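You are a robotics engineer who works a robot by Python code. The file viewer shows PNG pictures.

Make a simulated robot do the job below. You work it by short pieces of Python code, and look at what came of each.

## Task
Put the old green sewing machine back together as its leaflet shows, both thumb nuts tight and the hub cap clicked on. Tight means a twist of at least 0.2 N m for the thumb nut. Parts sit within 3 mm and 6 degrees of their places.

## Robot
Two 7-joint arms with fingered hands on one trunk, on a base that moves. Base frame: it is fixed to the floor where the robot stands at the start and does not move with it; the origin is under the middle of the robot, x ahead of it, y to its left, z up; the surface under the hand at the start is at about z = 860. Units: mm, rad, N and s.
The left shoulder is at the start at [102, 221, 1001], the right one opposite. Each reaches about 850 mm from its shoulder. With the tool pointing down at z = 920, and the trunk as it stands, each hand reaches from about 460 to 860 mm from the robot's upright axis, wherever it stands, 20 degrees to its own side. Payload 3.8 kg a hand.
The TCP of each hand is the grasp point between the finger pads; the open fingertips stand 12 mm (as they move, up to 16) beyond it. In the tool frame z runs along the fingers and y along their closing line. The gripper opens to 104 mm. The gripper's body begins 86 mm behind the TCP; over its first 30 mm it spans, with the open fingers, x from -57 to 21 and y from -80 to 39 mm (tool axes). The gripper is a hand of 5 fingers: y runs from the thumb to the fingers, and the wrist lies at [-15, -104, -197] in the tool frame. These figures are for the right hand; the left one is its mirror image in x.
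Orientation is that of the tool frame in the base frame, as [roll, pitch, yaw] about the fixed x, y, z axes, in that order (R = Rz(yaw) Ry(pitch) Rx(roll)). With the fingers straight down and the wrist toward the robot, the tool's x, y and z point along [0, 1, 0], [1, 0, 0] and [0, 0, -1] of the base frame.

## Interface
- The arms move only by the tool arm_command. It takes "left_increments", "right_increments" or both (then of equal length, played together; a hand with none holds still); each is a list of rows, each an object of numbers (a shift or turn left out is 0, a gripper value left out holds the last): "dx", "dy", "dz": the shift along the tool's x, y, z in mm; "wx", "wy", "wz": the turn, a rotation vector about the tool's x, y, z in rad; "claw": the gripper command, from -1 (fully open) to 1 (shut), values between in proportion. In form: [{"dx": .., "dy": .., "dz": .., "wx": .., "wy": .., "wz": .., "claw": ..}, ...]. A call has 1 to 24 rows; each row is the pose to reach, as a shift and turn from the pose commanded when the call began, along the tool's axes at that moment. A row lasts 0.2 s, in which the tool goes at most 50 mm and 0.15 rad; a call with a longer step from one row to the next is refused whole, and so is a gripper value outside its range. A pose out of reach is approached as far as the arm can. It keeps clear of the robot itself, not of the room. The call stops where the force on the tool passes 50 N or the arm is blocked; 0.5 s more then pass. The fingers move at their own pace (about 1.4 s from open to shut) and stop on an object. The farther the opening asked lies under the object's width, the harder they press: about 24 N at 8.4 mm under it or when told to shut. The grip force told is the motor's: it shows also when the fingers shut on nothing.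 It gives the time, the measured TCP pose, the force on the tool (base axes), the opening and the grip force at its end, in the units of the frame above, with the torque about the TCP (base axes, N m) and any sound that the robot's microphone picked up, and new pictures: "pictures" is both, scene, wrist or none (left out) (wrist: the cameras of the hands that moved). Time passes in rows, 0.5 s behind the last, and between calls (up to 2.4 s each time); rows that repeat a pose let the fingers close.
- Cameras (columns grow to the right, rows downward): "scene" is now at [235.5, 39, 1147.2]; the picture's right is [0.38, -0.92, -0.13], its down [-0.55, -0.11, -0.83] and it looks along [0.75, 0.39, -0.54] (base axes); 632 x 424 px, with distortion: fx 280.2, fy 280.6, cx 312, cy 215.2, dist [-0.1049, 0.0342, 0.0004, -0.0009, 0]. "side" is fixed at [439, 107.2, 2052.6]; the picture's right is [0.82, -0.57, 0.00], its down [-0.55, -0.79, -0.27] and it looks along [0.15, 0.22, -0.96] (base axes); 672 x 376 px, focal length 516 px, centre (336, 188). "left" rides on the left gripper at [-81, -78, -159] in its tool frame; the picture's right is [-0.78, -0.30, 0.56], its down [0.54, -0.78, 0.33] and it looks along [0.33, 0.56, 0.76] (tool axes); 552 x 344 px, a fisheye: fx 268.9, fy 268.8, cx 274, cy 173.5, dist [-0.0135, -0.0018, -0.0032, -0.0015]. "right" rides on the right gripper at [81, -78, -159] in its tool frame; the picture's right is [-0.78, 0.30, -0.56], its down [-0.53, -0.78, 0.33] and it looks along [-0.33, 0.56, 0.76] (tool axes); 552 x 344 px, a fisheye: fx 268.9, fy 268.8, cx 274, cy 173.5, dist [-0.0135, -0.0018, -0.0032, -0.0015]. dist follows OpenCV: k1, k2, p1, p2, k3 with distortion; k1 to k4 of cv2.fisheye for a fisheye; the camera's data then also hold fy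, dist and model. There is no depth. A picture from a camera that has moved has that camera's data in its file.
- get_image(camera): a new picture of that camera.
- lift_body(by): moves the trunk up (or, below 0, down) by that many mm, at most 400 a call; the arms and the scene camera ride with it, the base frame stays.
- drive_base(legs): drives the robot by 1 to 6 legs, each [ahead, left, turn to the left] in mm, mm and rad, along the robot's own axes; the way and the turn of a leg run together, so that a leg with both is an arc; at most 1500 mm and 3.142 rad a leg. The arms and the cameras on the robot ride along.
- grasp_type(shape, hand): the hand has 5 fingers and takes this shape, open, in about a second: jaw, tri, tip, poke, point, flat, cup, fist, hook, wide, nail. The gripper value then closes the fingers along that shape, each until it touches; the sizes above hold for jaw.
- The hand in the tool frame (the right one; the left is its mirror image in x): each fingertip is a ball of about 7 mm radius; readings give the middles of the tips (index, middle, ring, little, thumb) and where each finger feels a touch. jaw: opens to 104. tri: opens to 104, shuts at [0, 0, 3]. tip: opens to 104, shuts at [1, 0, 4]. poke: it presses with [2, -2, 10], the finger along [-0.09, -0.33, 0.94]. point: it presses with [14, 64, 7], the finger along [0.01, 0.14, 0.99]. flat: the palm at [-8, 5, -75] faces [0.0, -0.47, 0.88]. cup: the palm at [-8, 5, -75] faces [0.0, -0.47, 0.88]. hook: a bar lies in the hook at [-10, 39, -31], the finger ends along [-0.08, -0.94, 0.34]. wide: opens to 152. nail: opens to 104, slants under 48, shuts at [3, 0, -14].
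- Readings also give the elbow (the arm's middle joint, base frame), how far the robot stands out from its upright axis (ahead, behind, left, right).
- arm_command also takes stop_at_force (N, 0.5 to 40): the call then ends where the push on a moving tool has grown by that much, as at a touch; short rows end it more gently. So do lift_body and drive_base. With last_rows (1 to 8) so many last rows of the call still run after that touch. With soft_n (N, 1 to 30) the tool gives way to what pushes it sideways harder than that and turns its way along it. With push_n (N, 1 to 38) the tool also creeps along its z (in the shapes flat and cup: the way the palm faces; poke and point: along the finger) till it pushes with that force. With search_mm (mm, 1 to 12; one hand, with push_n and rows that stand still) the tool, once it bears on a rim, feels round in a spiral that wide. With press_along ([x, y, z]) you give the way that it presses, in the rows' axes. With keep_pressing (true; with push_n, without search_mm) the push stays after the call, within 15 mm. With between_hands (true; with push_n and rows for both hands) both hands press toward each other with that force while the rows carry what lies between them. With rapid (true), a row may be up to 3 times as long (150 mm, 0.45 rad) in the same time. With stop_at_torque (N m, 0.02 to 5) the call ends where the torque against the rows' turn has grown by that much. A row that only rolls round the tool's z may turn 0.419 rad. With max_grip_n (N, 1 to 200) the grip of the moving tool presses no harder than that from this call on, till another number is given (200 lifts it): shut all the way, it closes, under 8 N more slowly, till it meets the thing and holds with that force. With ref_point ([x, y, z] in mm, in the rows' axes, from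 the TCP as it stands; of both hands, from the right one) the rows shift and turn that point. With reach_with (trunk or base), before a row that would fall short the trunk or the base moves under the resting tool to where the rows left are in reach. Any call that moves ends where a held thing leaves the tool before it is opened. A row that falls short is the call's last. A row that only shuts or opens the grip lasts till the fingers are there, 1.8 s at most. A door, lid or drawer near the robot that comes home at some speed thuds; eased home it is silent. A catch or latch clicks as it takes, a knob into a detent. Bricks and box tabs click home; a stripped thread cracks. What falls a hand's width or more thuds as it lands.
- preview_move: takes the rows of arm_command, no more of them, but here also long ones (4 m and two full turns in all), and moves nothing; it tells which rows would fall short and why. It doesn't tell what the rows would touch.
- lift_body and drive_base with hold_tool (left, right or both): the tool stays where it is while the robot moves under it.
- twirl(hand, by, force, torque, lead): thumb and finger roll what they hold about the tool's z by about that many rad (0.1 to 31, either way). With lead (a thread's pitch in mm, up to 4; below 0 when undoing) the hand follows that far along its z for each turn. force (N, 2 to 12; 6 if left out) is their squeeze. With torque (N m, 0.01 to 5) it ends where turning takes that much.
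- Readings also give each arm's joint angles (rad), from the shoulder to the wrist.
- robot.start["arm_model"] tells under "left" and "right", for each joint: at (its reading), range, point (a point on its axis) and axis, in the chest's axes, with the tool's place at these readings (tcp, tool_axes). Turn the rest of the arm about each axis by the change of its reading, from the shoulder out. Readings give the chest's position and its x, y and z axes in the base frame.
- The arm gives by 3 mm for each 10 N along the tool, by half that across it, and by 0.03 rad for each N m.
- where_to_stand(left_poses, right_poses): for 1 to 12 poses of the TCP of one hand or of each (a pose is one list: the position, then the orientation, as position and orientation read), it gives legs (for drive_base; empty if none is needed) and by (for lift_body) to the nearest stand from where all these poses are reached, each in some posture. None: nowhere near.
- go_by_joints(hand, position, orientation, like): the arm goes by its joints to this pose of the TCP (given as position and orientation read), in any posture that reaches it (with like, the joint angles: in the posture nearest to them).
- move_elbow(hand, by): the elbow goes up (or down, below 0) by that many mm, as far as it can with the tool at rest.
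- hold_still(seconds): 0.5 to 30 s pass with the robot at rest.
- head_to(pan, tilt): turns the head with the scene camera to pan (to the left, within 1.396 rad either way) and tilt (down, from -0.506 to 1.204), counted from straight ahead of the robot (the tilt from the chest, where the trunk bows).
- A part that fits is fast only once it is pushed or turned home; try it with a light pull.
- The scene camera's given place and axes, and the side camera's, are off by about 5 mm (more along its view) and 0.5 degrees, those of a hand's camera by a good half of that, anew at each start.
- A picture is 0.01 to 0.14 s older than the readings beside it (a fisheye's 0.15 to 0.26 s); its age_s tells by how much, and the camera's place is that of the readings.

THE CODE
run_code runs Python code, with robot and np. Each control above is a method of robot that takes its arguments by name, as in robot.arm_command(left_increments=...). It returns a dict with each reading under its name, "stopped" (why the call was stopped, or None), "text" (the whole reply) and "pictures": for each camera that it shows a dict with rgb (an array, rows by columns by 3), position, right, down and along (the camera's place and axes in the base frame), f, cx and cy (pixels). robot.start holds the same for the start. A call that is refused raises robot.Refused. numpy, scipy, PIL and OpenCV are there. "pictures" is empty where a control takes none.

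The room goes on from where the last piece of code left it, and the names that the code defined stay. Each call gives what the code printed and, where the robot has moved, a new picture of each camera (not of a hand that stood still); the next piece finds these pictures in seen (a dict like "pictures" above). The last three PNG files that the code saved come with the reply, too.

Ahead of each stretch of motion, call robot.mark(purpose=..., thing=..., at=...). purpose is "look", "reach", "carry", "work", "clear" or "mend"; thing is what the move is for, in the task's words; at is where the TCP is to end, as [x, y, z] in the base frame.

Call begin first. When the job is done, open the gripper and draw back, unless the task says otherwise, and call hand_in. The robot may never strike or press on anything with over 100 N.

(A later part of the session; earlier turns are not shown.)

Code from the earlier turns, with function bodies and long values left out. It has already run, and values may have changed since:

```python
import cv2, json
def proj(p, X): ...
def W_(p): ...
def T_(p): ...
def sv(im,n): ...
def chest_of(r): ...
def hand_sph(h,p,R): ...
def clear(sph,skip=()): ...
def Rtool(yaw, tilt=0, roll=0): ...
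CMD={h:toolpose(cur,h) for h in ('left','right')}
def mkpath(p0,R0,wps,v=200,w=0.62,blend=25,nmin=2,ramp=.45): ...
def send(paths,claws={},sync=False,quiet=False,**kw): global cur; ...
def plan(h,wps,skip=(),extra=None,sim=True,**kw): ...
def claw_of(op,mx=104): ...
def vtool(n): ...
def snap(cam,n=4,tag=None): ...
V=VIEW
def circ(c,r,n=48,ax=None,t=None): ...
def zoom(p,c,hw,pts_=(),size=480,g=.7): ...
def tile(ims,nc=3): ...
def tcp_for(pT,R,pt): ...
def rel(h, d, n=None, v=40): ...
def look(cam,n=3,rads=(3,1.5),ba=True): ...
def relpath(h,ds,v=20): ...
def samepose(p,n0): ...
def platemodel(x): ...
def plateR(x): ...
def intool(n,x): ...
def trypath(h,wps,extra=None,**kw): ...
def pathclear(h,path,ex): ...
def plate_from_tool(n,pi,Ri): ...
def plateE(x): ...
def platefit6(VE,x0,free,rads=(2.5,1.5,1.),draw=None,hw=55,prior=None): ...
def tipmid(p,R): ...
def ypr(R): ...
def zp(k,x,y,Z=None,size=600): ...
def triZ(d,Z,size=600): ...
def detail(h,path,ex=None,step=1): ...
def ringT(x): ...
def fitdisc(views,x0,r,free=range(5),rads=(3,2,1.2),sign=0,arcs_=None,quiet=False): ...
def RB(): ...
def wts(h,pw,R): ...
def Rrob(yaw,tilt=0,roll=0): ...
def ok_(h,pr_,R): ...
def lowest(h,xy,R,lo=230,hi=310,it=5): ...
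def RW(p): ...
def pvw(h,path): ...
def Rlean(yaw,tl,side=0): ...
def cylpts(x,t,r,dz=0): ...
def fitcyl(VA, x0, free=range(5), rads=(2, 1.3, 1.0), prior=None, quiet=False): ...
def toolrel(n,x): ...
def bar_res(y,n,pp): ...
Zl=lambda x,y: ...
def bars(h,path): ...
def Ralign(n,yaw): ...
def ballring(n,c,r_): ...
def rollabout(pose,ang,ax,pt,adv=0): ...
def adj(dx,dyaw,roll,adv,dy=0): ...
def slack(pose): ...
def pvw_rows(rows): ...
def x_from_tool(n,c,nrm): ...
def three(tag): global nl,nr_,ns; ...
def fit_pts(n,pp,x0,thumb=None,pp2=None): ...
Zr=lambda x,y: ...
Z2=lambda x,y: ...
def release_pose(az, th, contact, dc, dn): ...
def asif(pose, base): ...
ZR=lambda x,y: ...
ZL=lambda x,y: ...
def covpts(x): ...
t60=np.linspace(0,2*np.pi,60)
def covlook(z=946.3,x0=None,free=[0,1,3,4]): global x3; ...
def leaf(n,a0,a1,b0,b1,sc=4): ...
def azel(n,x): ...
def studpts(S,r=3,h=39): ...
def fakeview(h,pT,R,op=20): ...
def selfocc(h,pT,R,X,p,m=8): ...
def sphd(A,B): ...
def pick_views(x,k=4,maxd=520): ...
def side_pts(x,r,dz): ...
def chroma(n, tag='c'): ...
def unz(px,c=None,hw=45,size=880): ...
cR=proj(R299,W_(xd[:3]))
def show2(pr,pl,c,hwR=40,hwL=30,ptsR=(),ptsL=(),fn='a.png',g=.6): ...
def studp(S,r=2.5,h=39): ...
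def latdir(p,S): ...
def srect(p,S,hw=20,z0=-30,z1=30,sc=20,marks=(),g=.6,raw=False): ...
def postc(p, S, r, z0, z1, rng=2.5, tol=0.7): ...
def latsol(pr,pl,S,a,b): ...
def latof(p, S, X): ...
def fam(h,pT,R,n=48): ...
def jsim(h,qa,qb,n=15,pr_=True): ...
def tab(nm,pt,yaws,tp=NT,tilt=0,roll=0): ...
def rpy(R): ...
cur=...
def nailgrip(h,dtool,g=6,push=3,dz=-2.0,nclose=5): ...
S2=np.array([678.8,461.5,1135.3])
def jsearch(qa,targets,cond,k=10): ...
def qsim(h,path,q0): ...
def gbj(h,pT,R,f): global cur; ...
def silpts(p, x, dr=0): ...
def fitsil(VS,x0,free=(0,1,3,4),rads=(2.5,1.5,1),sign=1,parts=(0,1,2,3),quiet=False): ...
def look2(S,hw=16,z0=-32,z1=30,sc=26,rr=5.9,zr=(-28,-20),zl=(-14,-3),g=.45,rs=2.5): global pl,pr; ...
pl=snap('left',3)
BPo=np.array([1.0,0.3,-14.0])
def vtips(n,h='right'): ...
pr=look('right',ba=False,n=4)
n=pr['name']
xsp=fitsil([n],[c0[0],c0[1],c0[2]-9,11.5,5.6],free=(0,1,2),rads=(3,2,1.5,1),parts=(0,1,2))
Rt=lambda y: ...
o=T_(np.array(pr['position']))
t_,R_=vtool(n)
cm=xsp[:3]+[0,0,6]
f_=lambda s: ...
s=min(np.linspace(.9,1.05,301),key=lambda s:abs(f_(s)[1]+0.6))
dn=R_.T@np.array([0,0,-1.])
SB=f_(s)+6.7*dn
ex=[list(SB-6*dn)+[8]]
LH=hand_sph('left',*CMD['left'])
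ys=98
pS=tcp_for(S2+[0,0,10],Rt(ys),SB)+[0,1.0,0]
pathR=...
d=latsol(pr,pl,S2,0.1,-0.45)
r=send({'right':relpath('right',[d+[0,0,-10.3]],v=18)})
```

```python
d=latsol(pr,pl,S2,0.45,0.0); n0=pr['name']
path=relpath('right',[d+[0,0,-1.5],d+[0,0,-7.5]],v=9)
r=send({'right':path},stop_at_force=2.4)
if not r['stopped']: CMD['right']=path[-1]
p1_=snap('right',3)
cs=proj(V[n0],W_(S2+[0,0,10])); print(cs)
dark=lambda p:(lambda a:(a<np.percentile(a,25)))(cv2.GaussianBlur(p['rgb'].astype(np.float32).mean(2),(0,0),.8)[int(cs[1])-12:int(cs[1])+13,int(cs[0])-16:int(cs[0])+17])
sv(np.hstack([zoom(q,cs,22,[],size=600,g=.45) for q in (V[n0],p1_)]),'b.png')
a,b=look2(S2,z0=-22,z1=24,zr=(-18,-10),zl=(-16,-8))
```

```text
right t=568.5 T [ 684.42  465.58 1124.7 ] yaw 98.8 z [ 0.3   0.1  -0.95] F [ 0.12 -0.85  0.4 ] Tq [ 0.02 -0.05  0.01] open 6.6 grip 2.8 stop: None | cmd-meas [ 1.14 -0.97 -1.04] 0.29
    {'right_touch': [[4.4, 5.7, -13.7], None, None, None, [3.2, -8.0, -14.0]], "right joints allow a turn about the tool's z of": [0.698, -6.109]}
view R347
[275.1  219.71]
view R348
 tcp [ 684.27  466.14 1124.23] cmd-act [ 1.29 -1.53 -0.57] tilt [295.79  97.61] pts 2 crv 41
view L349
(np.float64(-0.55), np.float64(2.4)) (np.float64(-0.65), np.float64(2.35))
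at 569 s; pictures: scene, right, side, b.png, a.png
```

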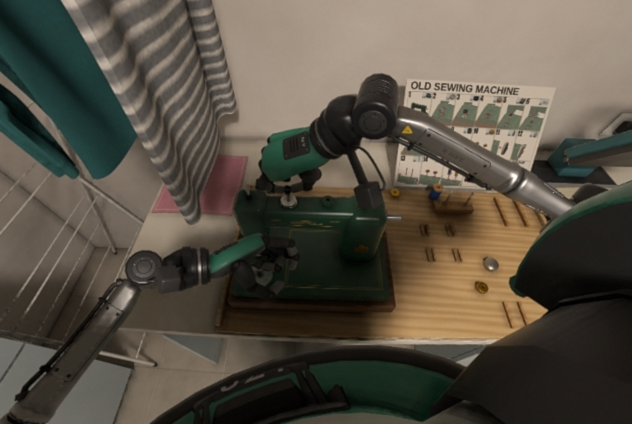

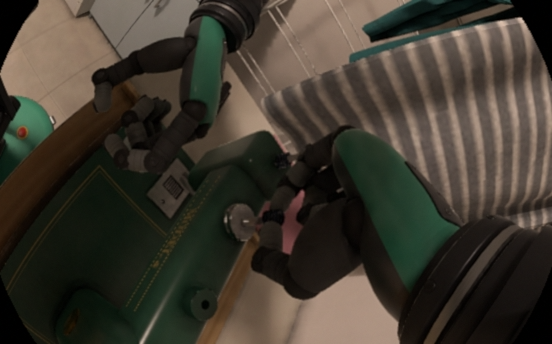

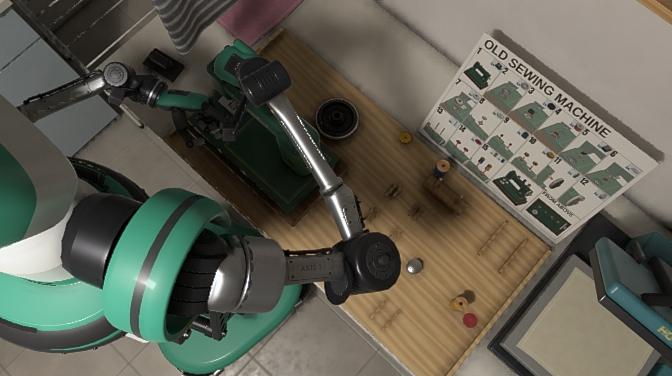

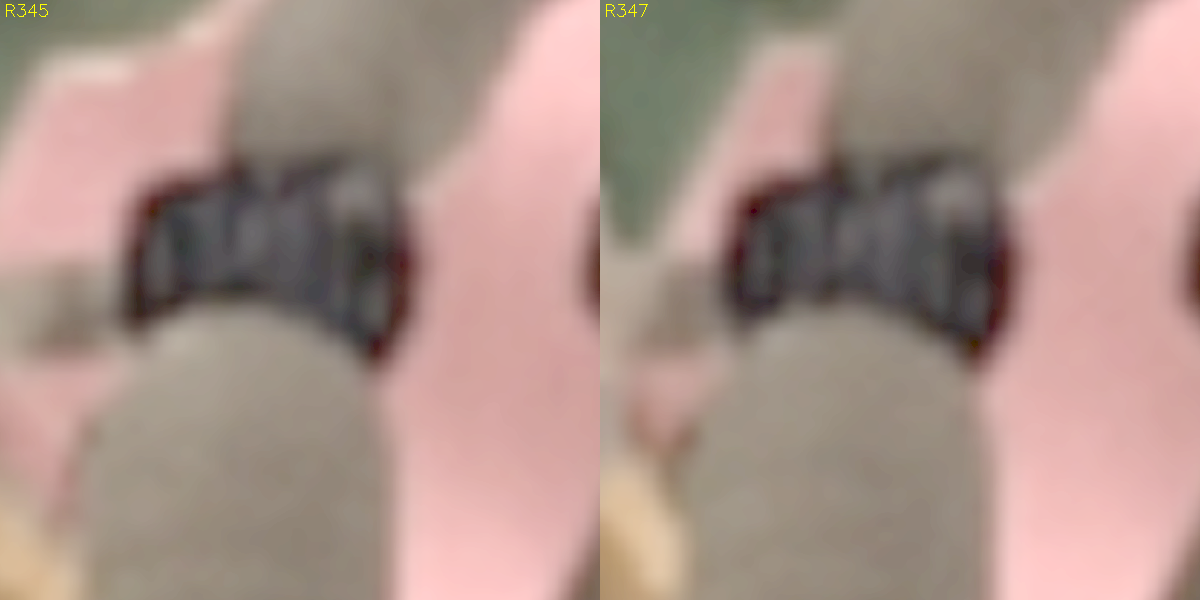

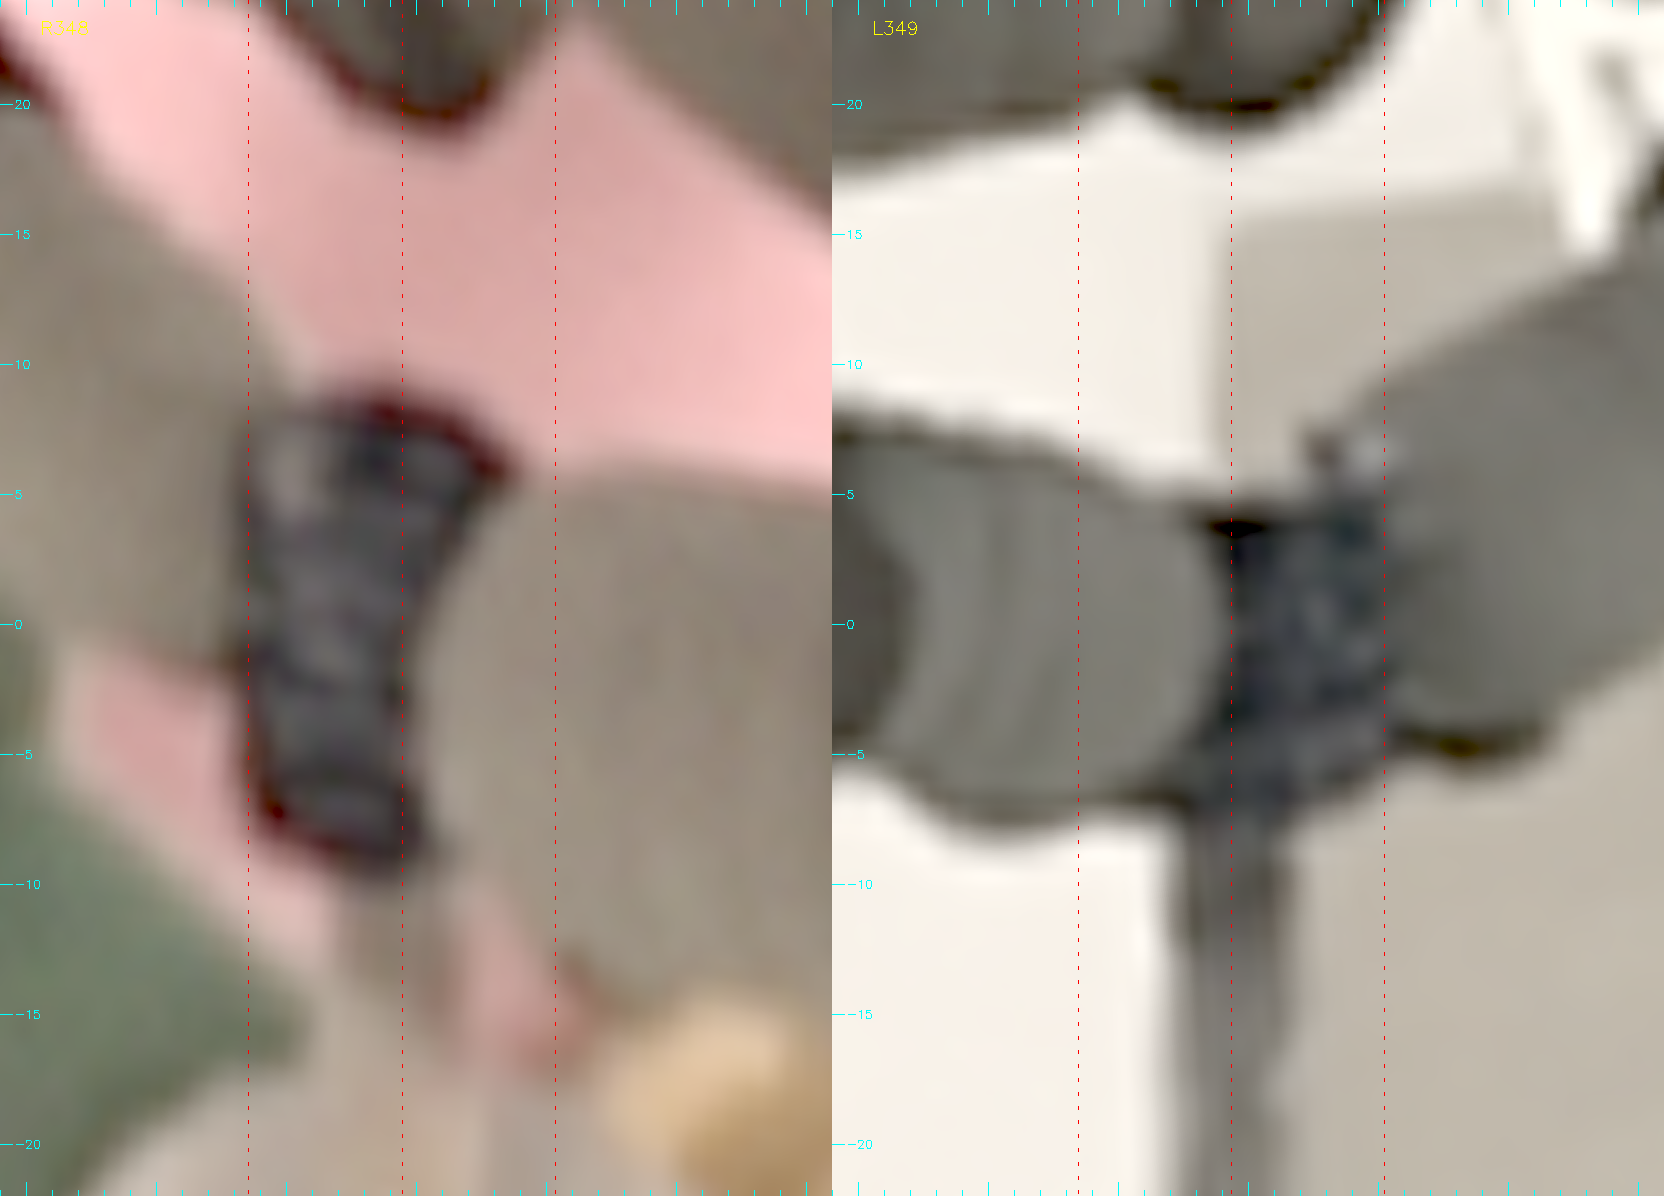

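```python
path=relpath('right',[latsol(pr,pl,S2,0.3,-0.4)+[0,0,-10.5]],v=16)
r=send({'right':path},stop_at_force=2.4)
if not r['stopped']: CMD['right']=path[-1]
else: CMD['right']=(CMD['right'][0],Rt(98))
robot.mark(purpose='clear',thing='black spring (middle stud)',at=list(CMD['right'][0]+[0,0,35]))
r=send({'right':[CMD['right']]*2+rel('right',[0,0,2],n=1)},{'right':claw_of(24)})
pl=snap('left',3); samepose(pl,'L302'); sv(srect(pl,S2,24,-45,15,14),'a.png')
sel=pick_views([613,16,882],3,700); print(sel)
xn=fitsil(['L193'],[613,16,876,10,13],free=(0,1,2,3,4),sign=0,rads=(3,2,1.5,1))
sv(tile([zoom(V[m],proj(V[m],W_([613,16,882])),22*V[m]['f']/a_[0],[np.vstack(silpts(V[m],xn))],size=590,g=.55) for m,a_ in sel]),'b.png')
```

```text
right t=569.8 T [ 684.84  466.1  1113.2 ] yaw 98.7 z [ 0.29  0.1  -0.95] F [-0.08  0.12 -0.1 ] Tq [0.01 0.05 0.  ] open 6.6 grip 2.9 stop: None | cmd-meas [ 1.28 -1.36 -0.04] 0.31
    {'right_touch': [[4.0, 5.4, -14.0], None, None, None, [2.6, -7.7, -13.8]], "right joints allow a turn about the tool's z of": [0.698, -5.236]}
right t=571.6 T [ 685.47  465.24 1116.5 ] yaw 98.9 z [ 0.3   0.1  -0.95] F [-0.43 -0.52 -0.5 ] Tq [-0.01  0.   -0.02] open 24.2 grip 0.0 stop: None | cmd-meas [ 0.66 -0.5  -1.34] 0.32
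    {"right joints allow a turn about the tool's z of": [0.698, -5.236]}
view L350
[('L193', (242, 149, 43)), ('S0', (450, -176, 35)), ('S1', (495, 178, 39))]
[603.25  22.69 890.09   7.02  12.25] n 70 med 0.17
at 572 s; pictures: scene, right, side, a.png, b.png
```

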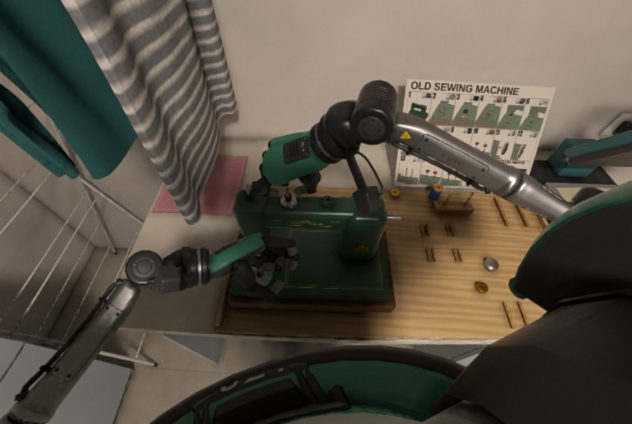

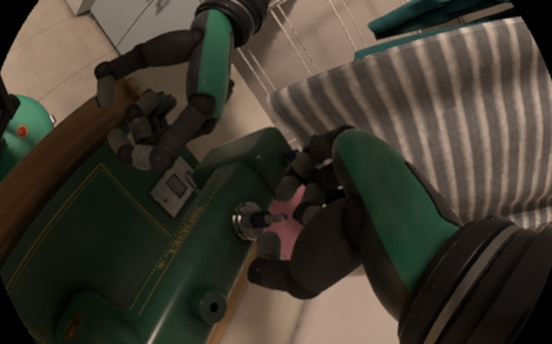

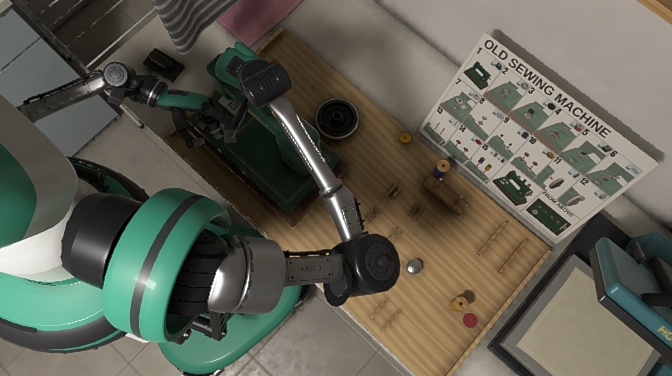

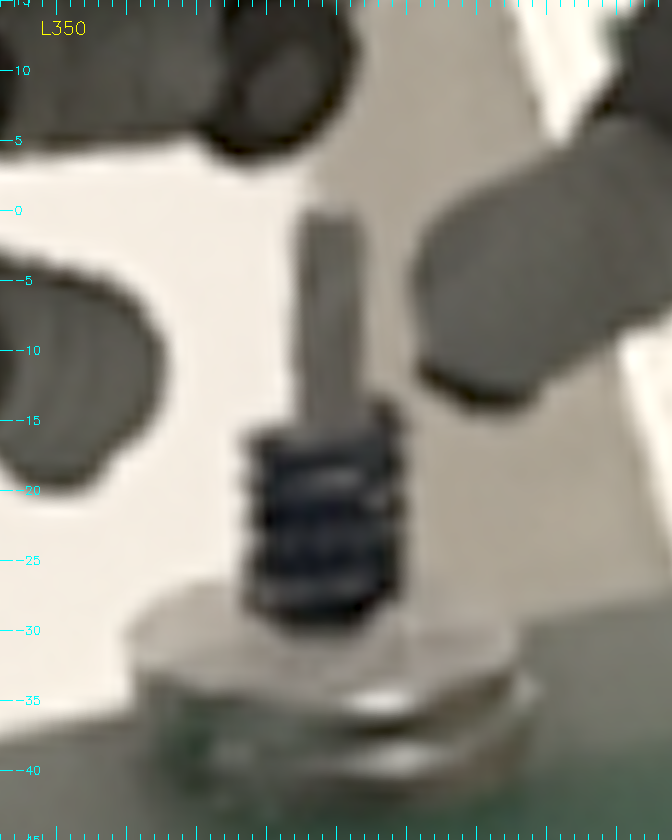

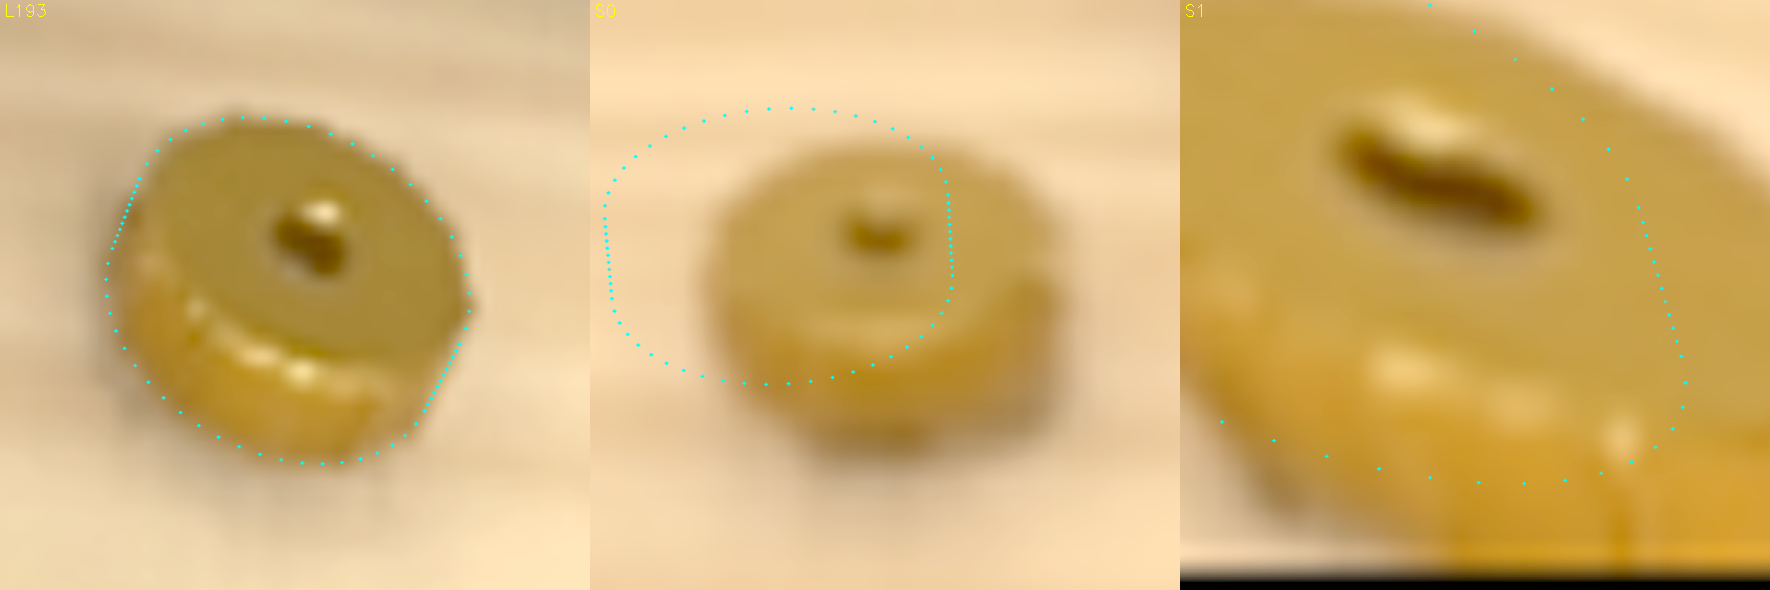

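```python
xn=fitsil(['L193','S0'],[612.5,16,879,8,13],free=(0,1,2,3,4),sign=0,rads=(2,1.5,1))
N1=np.r_[xn[:2],873.]; ch=chest_of(cur); p0=T_(CMD['right'][0]); print(p0)
for yw in (60,75):
    Rg=Rtool(yw); pg=tcp_for([xn[0],xn[1],xn[2]+xn[3]/2],Rg,BPo)
    W=[(p0+[0,-1,36],Rt(98)),([715,370,1172],Rtool(100,-12,-2)),([745,200,1140],Rtool(92,-3)),([690,70,1030],Rtool(yw+8)),(pg+[6,4,80],Rg),(pg+[0,0,35],Rg)]
    path=mkpath(*CMD['right'],[(W_(a),b) for a,b in W],v=210,blend=20,ramp=.5); Q,ok,m,ca,st=qsim('right',path,cur['right_joint angles']); print(yw,len(path),ok,round(m,2),round(st,2),Q[::3].round(2),Q[-1].round(2),min(clear(hand_sph('right',*q),('stud2',)) for q in path))
    W2=[(pg,Rg),(pg+[10,5,90],Rg),([700,80,1040],Rtool(yw+10)),([755,215,1160],Rtool(100)),([700,420,1178],Rtool(110)),([679,461,1140],Rtool(110))]
    p2_=mkpath(*path[-1],[(W_(a),b) for a,b in W2],v=210,blend=20,ramp=.5); Q2,ok,m,ca,st=qsim('right',p2_,Q[-1]); print('  back',ok,round(m,2),round(st,2),'q2max',Q2[:,1].max().round(2),Q2[-1].round(2))
```

```text
[613.93  16.2  877.86   7.93  13.  ] n 128 med 0.18
[ 686.13  464.74 1115.16]
60 19 True 0.24 0.37 [[ 0.45  0.89 -0.59  2.26 -2.06  1.16  2.65]
 [ 0.42  1.09 -0.36  2.23 -1.68  1.21  2.5 ]
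 [-0.29  1.36  0.31  2.12 -1.32  1.15  2.22]
 [-0.52  1.05  0.64  1.99 -1.43  1.43  2.11]
 [-0.73  0.74  0.82  1.96 -1.58  1.4   2.03]
 [-0.85  0.49  0.86  1.89 -1.64  1.3   1.84]
 [-0.82  0.43  0.78  1.74 -1.66  1.22  1.69]] [-0.82  0.43  0.78  1.74 -1.66  1.22  1.69] (27.0, 'stud1', 15)
  back True 0.29 0.44 q2max 1.44 [ 0.7   0.78 -0.66  1.98 -1.65  1.45  2.5 ]
75 19 True 0.24 0.37 [[ 0.45  0.89 -0.59  2.26 -2.06  1.16  2.65]
 [ 0.42  1.09 -0.37  2.23 -1.68  1.21  2.5 ]
 [-0.29  1.36  0.31  2.12 -1.32  1.15  2.22]
 [-0.5   1.07  0.62  1.97 -1.41  1.44  2.06]
 [-0.69  0.83  0.77  1.88 -1.5   1.49  1.84]
 [-0.82  0.59  0.82  1.81 -1.57  1.41  1.63]
 [-0.79  0.54  0.74  1.66 -1.6   1.34  1.49]] [-0.79  0.54  0.74  1.66 -1.6   1.34  1.49] (27.0, 'stud1', 15)
  back True 0.32 0.41 q2max 1.43 [ 0.7   0.78 -0.67  1.98 -1.65  1.45  2.5 ]
at 572 s; pictures: none, as the robot has not moved
```

```python
Rg=Rtool(70,0,-2); BPn=np.array([0.9,0.2,-14.2]); NH=np.array([613.9,16.2,881.8]); pg=tcp_for(NH,Rg,BPn)
W=[(p0+[0,-1,36],Rt(98)),([715,370,1172],Rtool(100,-12,-2)),([745,200,1140],Rtool(92,-3,-2)),([690,70,1030],Rtool(78,0,-2)),(pg+[6,4,80],Rg),(pg+[0,0,32],Rg)]
path=plan('right',W,v=210,blend=20,ramp=.5,skip=('stud2',))
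robot.mark(purpose='reach',thing='thumb nut (first)',at=list(W_(pg)))
r=send({'right':path},{'right':[claw_of(24)]*4+[claw_of(38)]}); print(r['right_joint angles'])
pr=look('right',n=5); n=pr['name']
xn=fitsil([n],[613.9,16.2,877.9,8,13],free=(0,1),sign=0,rads=(3,2,1.5,1))
sv(np.hstack([zoom(V[n],proj(V[n],W_(NH)),28,pp,size=880,g=.6) for pp in ([np.vstack(silpts(V[n],xn)),circ(W_([xn[0],xn[1],885.9]),2.6,t=t60[::3])],[])]),'a.png')
```

```text
sim right rows 19 ik True hand (27.1, 'stud1', 15, 0) arm (146.1, 'pillar', 8, 0) jmargin 0.24 elbow [ 290.   -6. 1193.] q [-0.8   0.51  0.75  1.65 -1.57  1.29  1.52]
 preview: every row is in reach
right t=575.8 T [611.74  17.24 899.5 ] yaw 70.1 z [ 0.01  0.04 -1.  ] F [ 0.11 -0.43  0.2 ] Tq [-0.01  0.01 -0.01] open 36.7 grip 0.1 stop: None | cmd-meas [ 3.11 -1.07  0.1 ] 0.25
    {"right joints allow a turn about the tool's z of": [1.571, -3.665]}
[-0.787, 0.485, 0.756, 1.66, -1.595, 1.312, 1.508]
view R351
 tcp [612.63  18.26 900.  ] cmd-act [ 2.22 -2.09 -0.4 ] tilt [16.14 35.44] pts 6 crv 0
[614.34  15.36 877.9    8.    13.  ] n 44 med 0.29
at 576 s; pictures: scene, right, side, a.png
```

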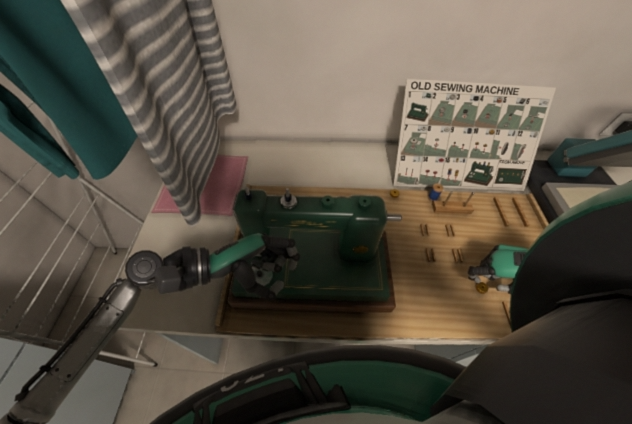

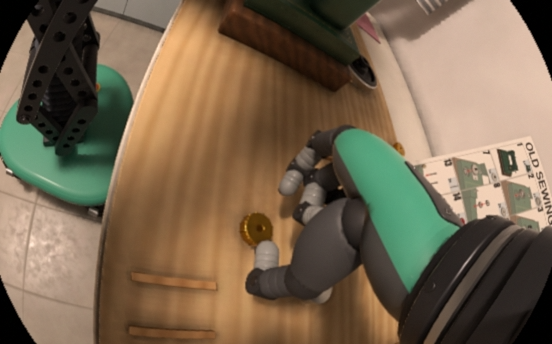

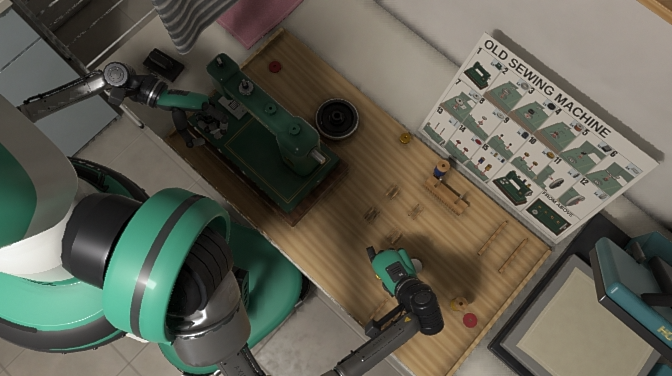

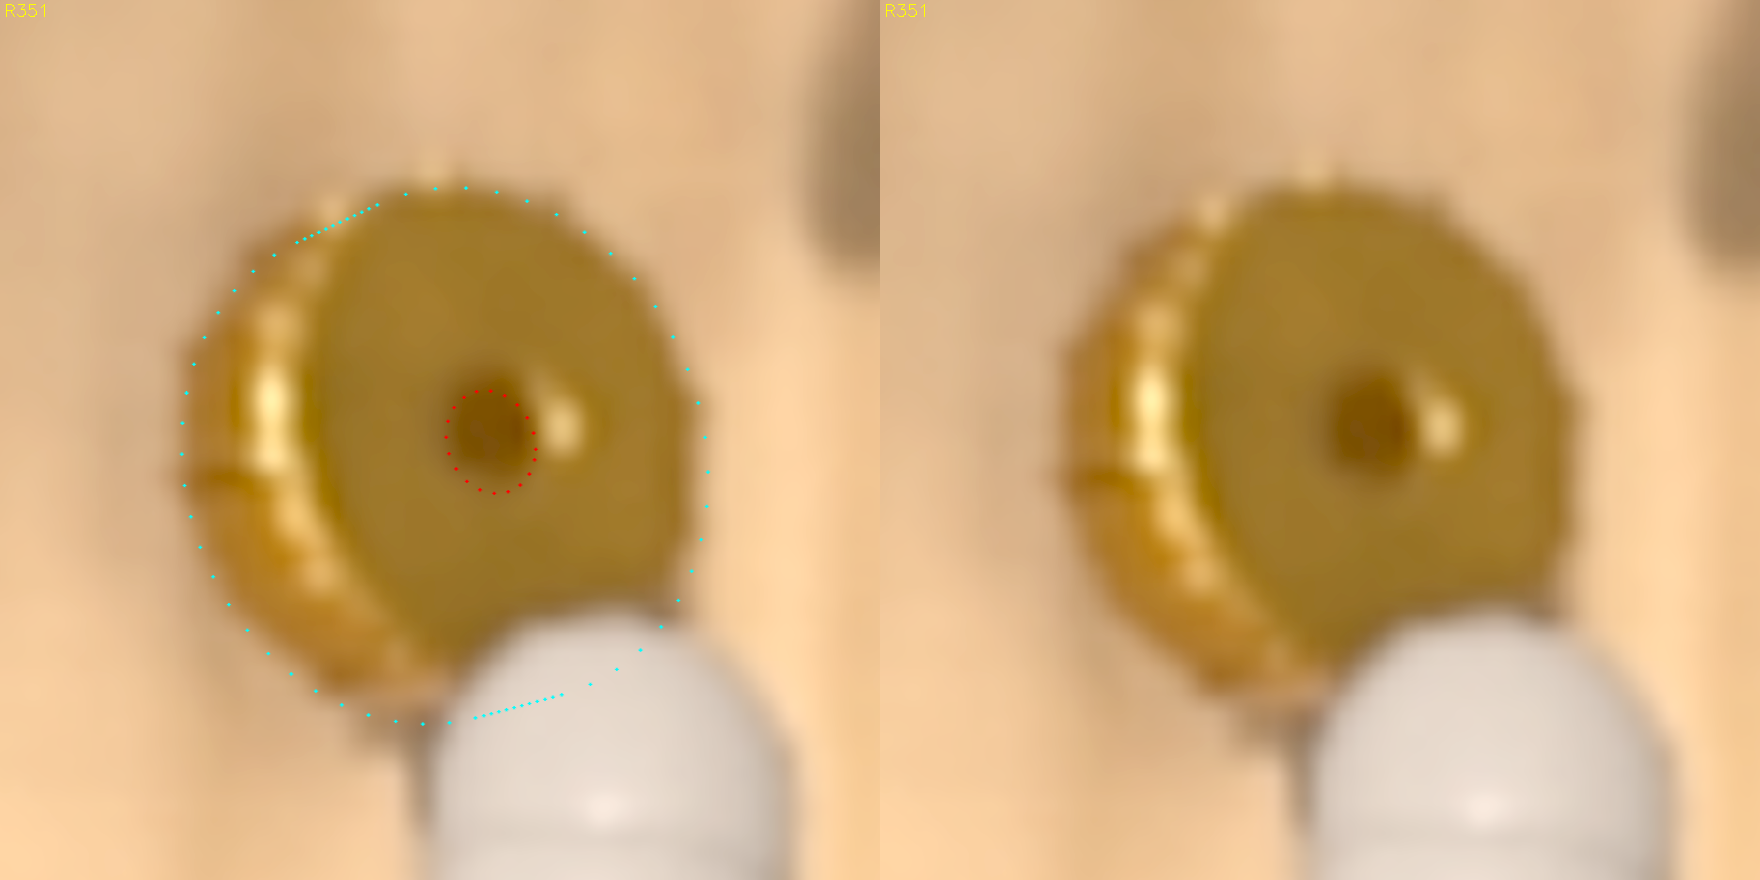

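```python
NH=np.array([614.4,15.9,882.0]); pg=tcp_for(NH,Rg,BPn)+[1.9,-1.6,-0.5]
path=plan('right',[(pg,Rg)],v=50,skip=('table',),ramp=.5)
r=send({'right':path})
pr=look('right',ba=False,n=4); n=pr['name']
xn=fitsil([n],[614.4,15.9,877.9,8,13],free=(0,1),sign=0,rads=(2,1.5,1)); tp=vtips(n); print(tp,tp.mean(0),T_(vtool(n)[1].T@W_(np.r_[xn[:2],882]-tp.mean(0))) if 0 else vtool(n)[1].T@W_(np.r_[xn[:2],882]-tp.mean(0)))
sv(np.hstack([zoom(V[n],cR,45,pp,size=880,g=.6) for pp in ([np.vstack(silpts(V[n],xn)),circ(W_([xn[0],xn[1],885.9]),2.6,t=t60[::3]),np.array([W_(q) for q in tp])],[])]),'a.png')
```

```text
sim right rows 6 ik True hand (94.6, 'yspool', 2, 5) arm (148.2, 'yspool', 11, 5) jmargin 0.37 elbow [ 302.    4. 1178.] q [-0.72  0.5   0.69  1.54 -1.61  1.28  1.44]
 preview: every row is in reach
right t=577.5 T [616.44  14.94 867.  ] yaw 70.2 z [ 0.02  0.03 -1.  ] F [-0.15  0.24  0.3 ] Tq [ 0.03 -0.02  0.02] open 36.7 grip 0.0 stop: None | cmd-meas [ 0.8  -0.67  0.3 ] 0.32
    {"right joints allow a turn about the tool's z of": [1.571, -3.84]}
view R352
 tcp [616.43  14.52 867.52] cmd-act [ 0.82 -0.25 -0.22] tilt [15.4  33.57] pts 6 crv 0
[614.79  16.12 877.9    8.    13.  ] n 47 med 0.38
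[[625.82  38.98 881.8 ]
 [607.89  -9.97 881.58]] [616.86  14.51 881.69] [ 2.49  0.83 -0.29]
at 577 s; pictures: scene, right, side, a.png
```

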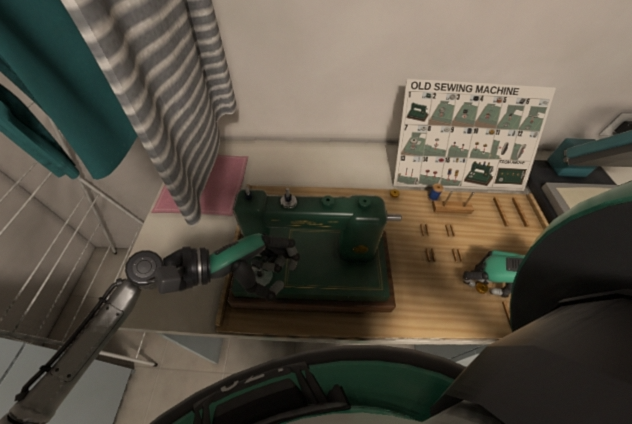

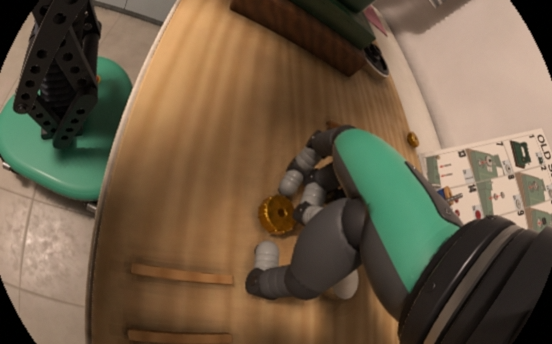

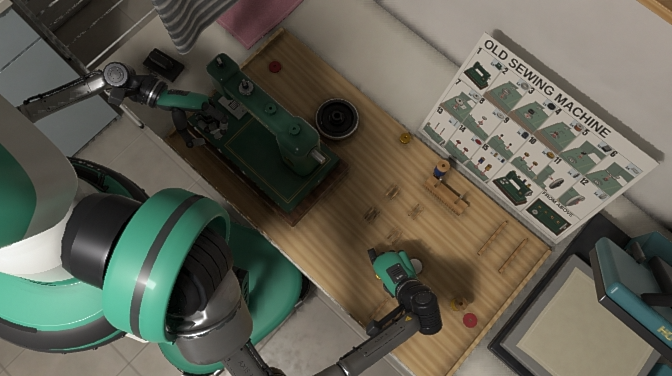

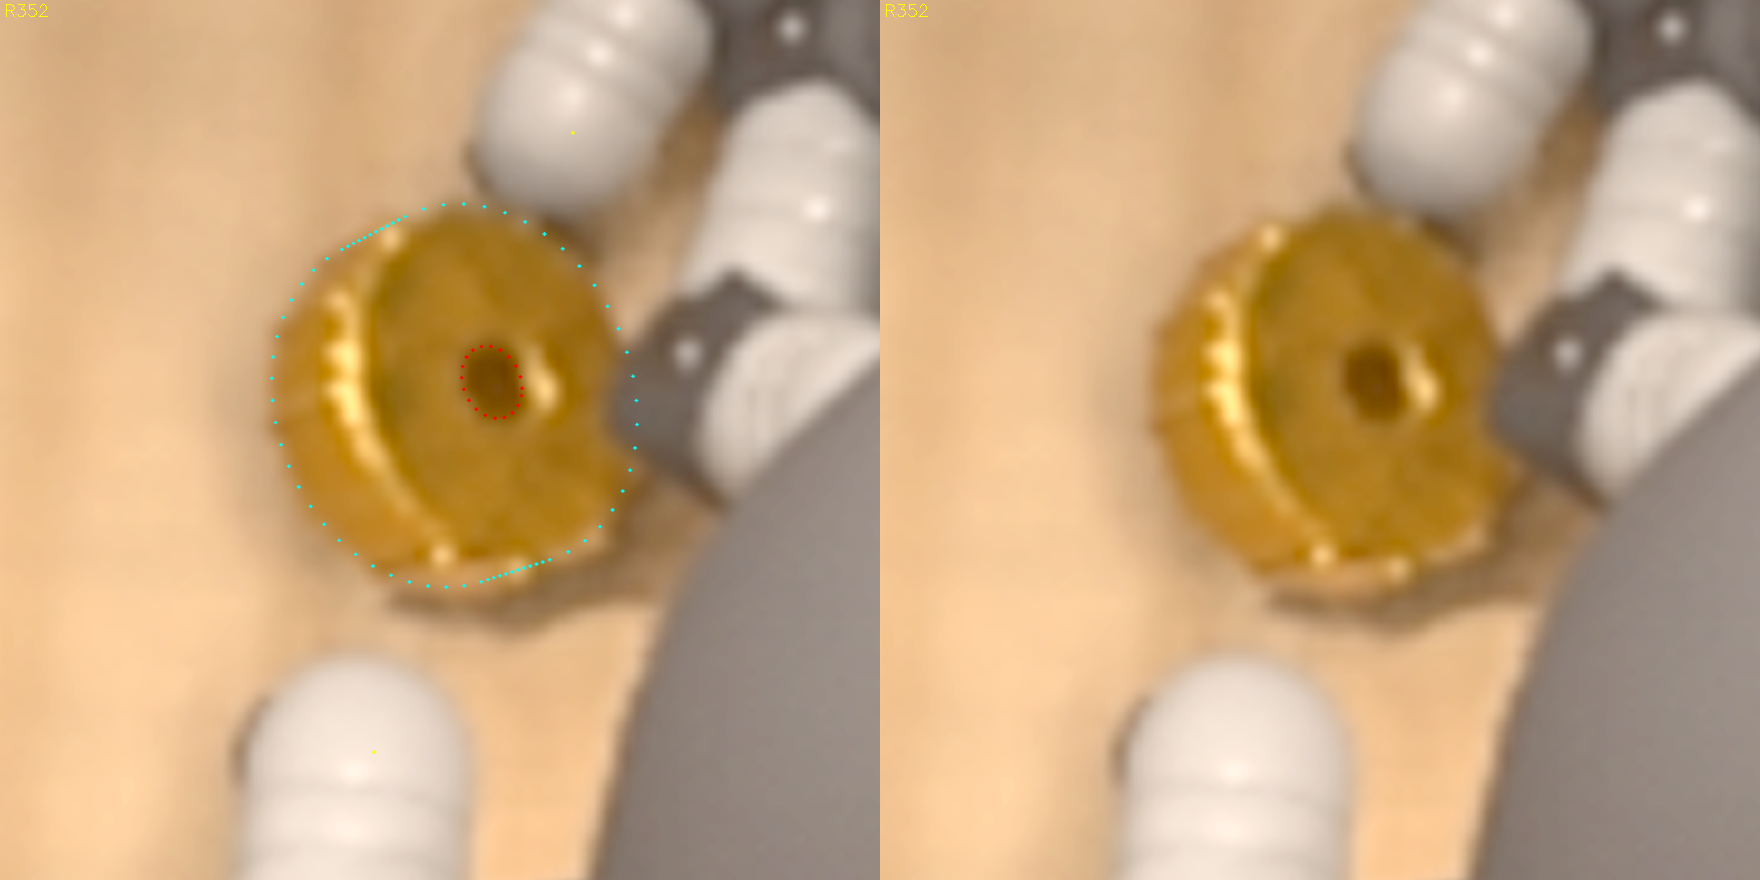

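```python
d=T_(Rg@np.array([1.1,0.9,0])); d[2]=-0.2
path=rel('right',d,n=2); path+=[path[-1]]*4
r=send({'right':path},{'right':[claw_of(38)]+[1.0]*5},max_grip_n=8); print(r['right_fingertips'][0],r['right_fingertips'][4])
p1_=snap('right',3)
ok=19<r['right_opening']<27 and r['right_finger_force']>5
if ok:
    robot.mark(purpose='carry',thing='thumb nut (first)',at=list(W_([679,531,1128])))
    r=send({'right':rel('right',[0.5,0.5,32],n=4)}); print(r['right_fingertips'][0],r['right_fingertips'][4])
    pr=look('right',ba=False); sv(np.hstack([zoom(q,cR,36,[],size=880,g=.6) for q in (p1_,pr)]),'a.png')
else: sv(zoom(p1_,cR,45,[],size=880,g=.6),'a.png')
```

```text
right t=579.9 T [616.01  16.17 866.8 ] yaw 70.1 z [ 0.02  0.03 -1.  ] F [-0.7   0.06  0.5 ] Tq [ 0.01 -0.   -0.01] open 19.2 grip 8.1 stop: None | cmd-meas [ 0.52 -0.68  0.3 ] 0.26
    {'left_mean force': [-0.25, 0.14, -0.16], 'right_mean force': [-0.2, -0.03, 0.03], 'right_touch': [[2.3, 11.6, -13.5], None, None, None, [2.1, -13.3, -15.0]], "right joints allow a turn about the tool's z of": [1.571, -3.84]}
[3.0, 17.0, -12.4] [2.6, -18.3, -14.7]
view R353
right t=581.1 T [615.38  18.36 899.2 ] yaw 70.2 z [ 0.02  0.03 -1.  ] F [-0.26 -0.25 -0.4 ] Tq [0.   0.01 0.02] open 19.2 grip 8.1 stop: None | cmd-meas [ 1.65 -2.37 -0.1 ] 0.36
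    {'right_touch': [[2.1, 12.5, -13.0], None, None, None, [1.3, -13.6, -15.4]], "right joints allow a turn about the tool's z of": [1.571, -3.665]}
[3.0, 17.0, -12.4] [2.4, -18.3, -15.3]
view R354
 tcp [614.94  18.14 899.22] cmd-act [ 2.08 -2.15 -0.11] tilt [16.25 33.56] pts 6 crv 0
at 581 s; pictures: scene, right, side, a.png
```

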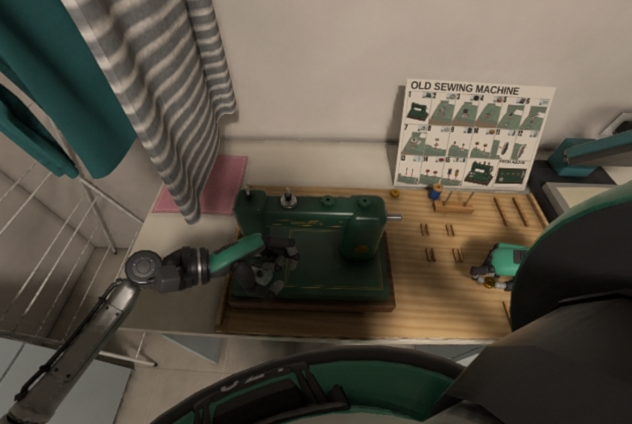

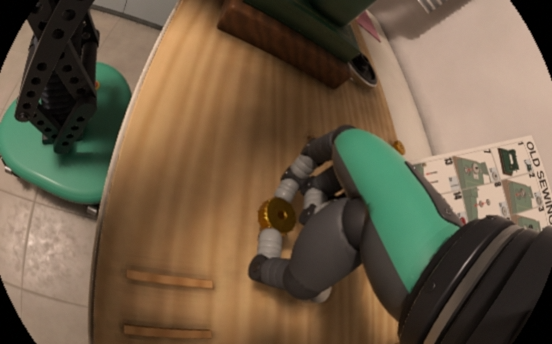

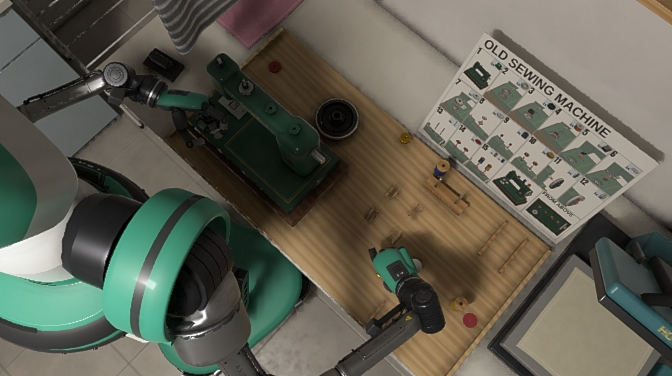

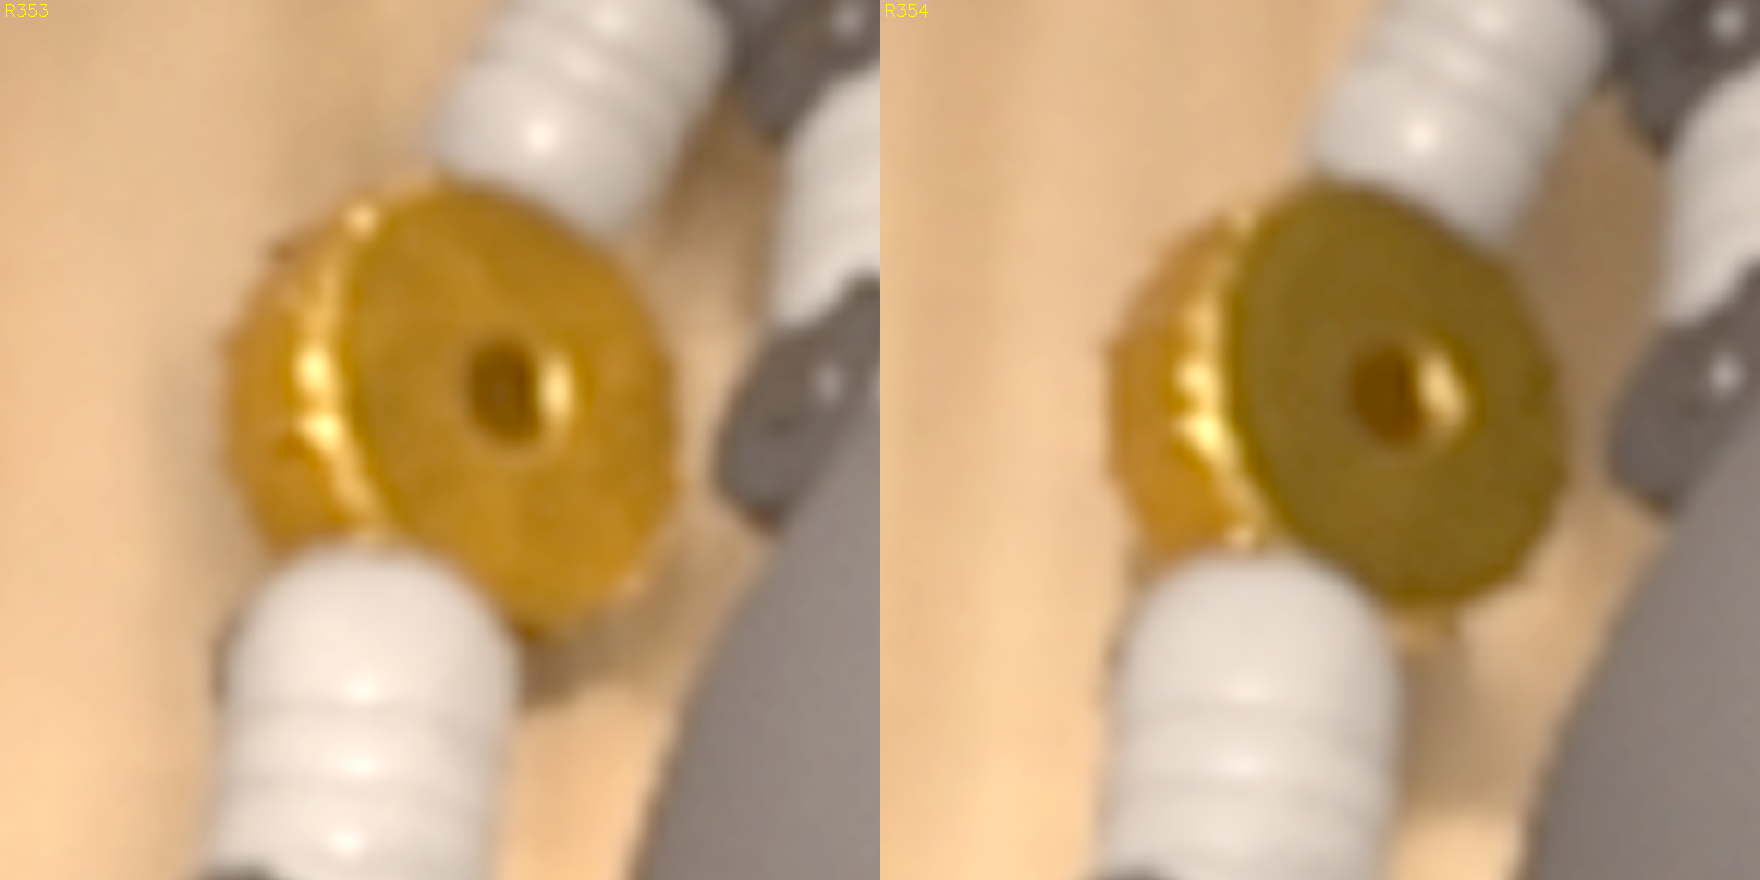

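```python
n=pr['name']; t_,R_=vtool(n); c0=vtips(n).mean(0)
xn=fitsil([n],[c0[0],c0[1],c0[2]-4,8,13],free=(0,1),sign=0,rads=(3,2,1.5,1),parts=(0,1,2)); NB=R_.T@(W_(np.r_[xn[:2],xn[2]-5])-t_); print(NB,R_.T@(W_(c0)-t_))
Rn1=Rtool(108,0,-2); S1=np.array([678.9,532.3,1137.]); ex=[list(NB+[0,0,-8])+[14]]; ch=chest_of(cur)
pS=tcp_for(S1+[0,0,7],Rn1,NB)+[0,0.5,0]
pathR=plan('right',[([628,24,960],Rtool(72,0,-2)),([705,80,1040],Rtool(82,0,-2)),([768,215,1158],Rtool(100,0,-2)),([712,420,1180],Rn1),([684,510,1160],Rn1),(pS,Rn1)],v=195,w=.55,extra=ex,blend=40,skip=('stud1',),ramp=.6)
Q,ok,m,ca,st=qsim('right',pathR,cur['right_joint angles']); print(Q[:,1].max(),st)
assert Q[:,1].max()<1.45
r=send({'right':pathR}); print(r['right_joint angles'])
a,b=look2(S1,hw=20,z0=-25,z1=35,sc=21,rr=13,zr=(-14,-8),zl=(-12,-3),g=.6)
```

```text
[613.51  17.47 909.06   8.    13.  ] n 41 med 0.22
[ 1.1  -0.93 -4.89] [  1.2    0.35 -13.85]
 sim right rows 22 ik True hand (32.0, 'head', 28, 21) arm (122.1, 'pillar', 5, 21) jmargin 0.34 elbow [ 616.  146. 1217.] q [ 0.81  0.59 -0.78  1.85 -1.76  1.4   2.58]
 preview: every row is in reach
1.3562489652723144 0.30115615832884834
right t=585.9 T [ 679.41  535.12 1141.3 ] yaw 107.8 z [-0.01  0.03 -1.  ] F [0.2  0.88 0.2 ] Tq [-0.02  0.01 -0.01] open 18.1 grip 7.8 stop: None | cmd-meas [ 0.2  -0.94 -2.16] 0.28
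    {'right_touch': [[3.8, 12.5, -12.5], None, None, None, [1.5, -14.5, -13.4]], "right joints allow a turn about the tool's z of": [0.349, -5.76]}
[0.799, 0.572, -0.766, 1.848, -1.773, 1.415, 2.59]
view R355
 tcp [ 678.66  536.14 1140.5 ] cmd-act [ 0.94 -1.95 -1.36] tilt [-10.75  29.47] pts 2 crv 0
view L356
(np.float64(-0.95), np.float64(3.4)) (np.float64(0.35), np.float64(2.35))
at 586 s; pictures: scene, right, side, a.png
```

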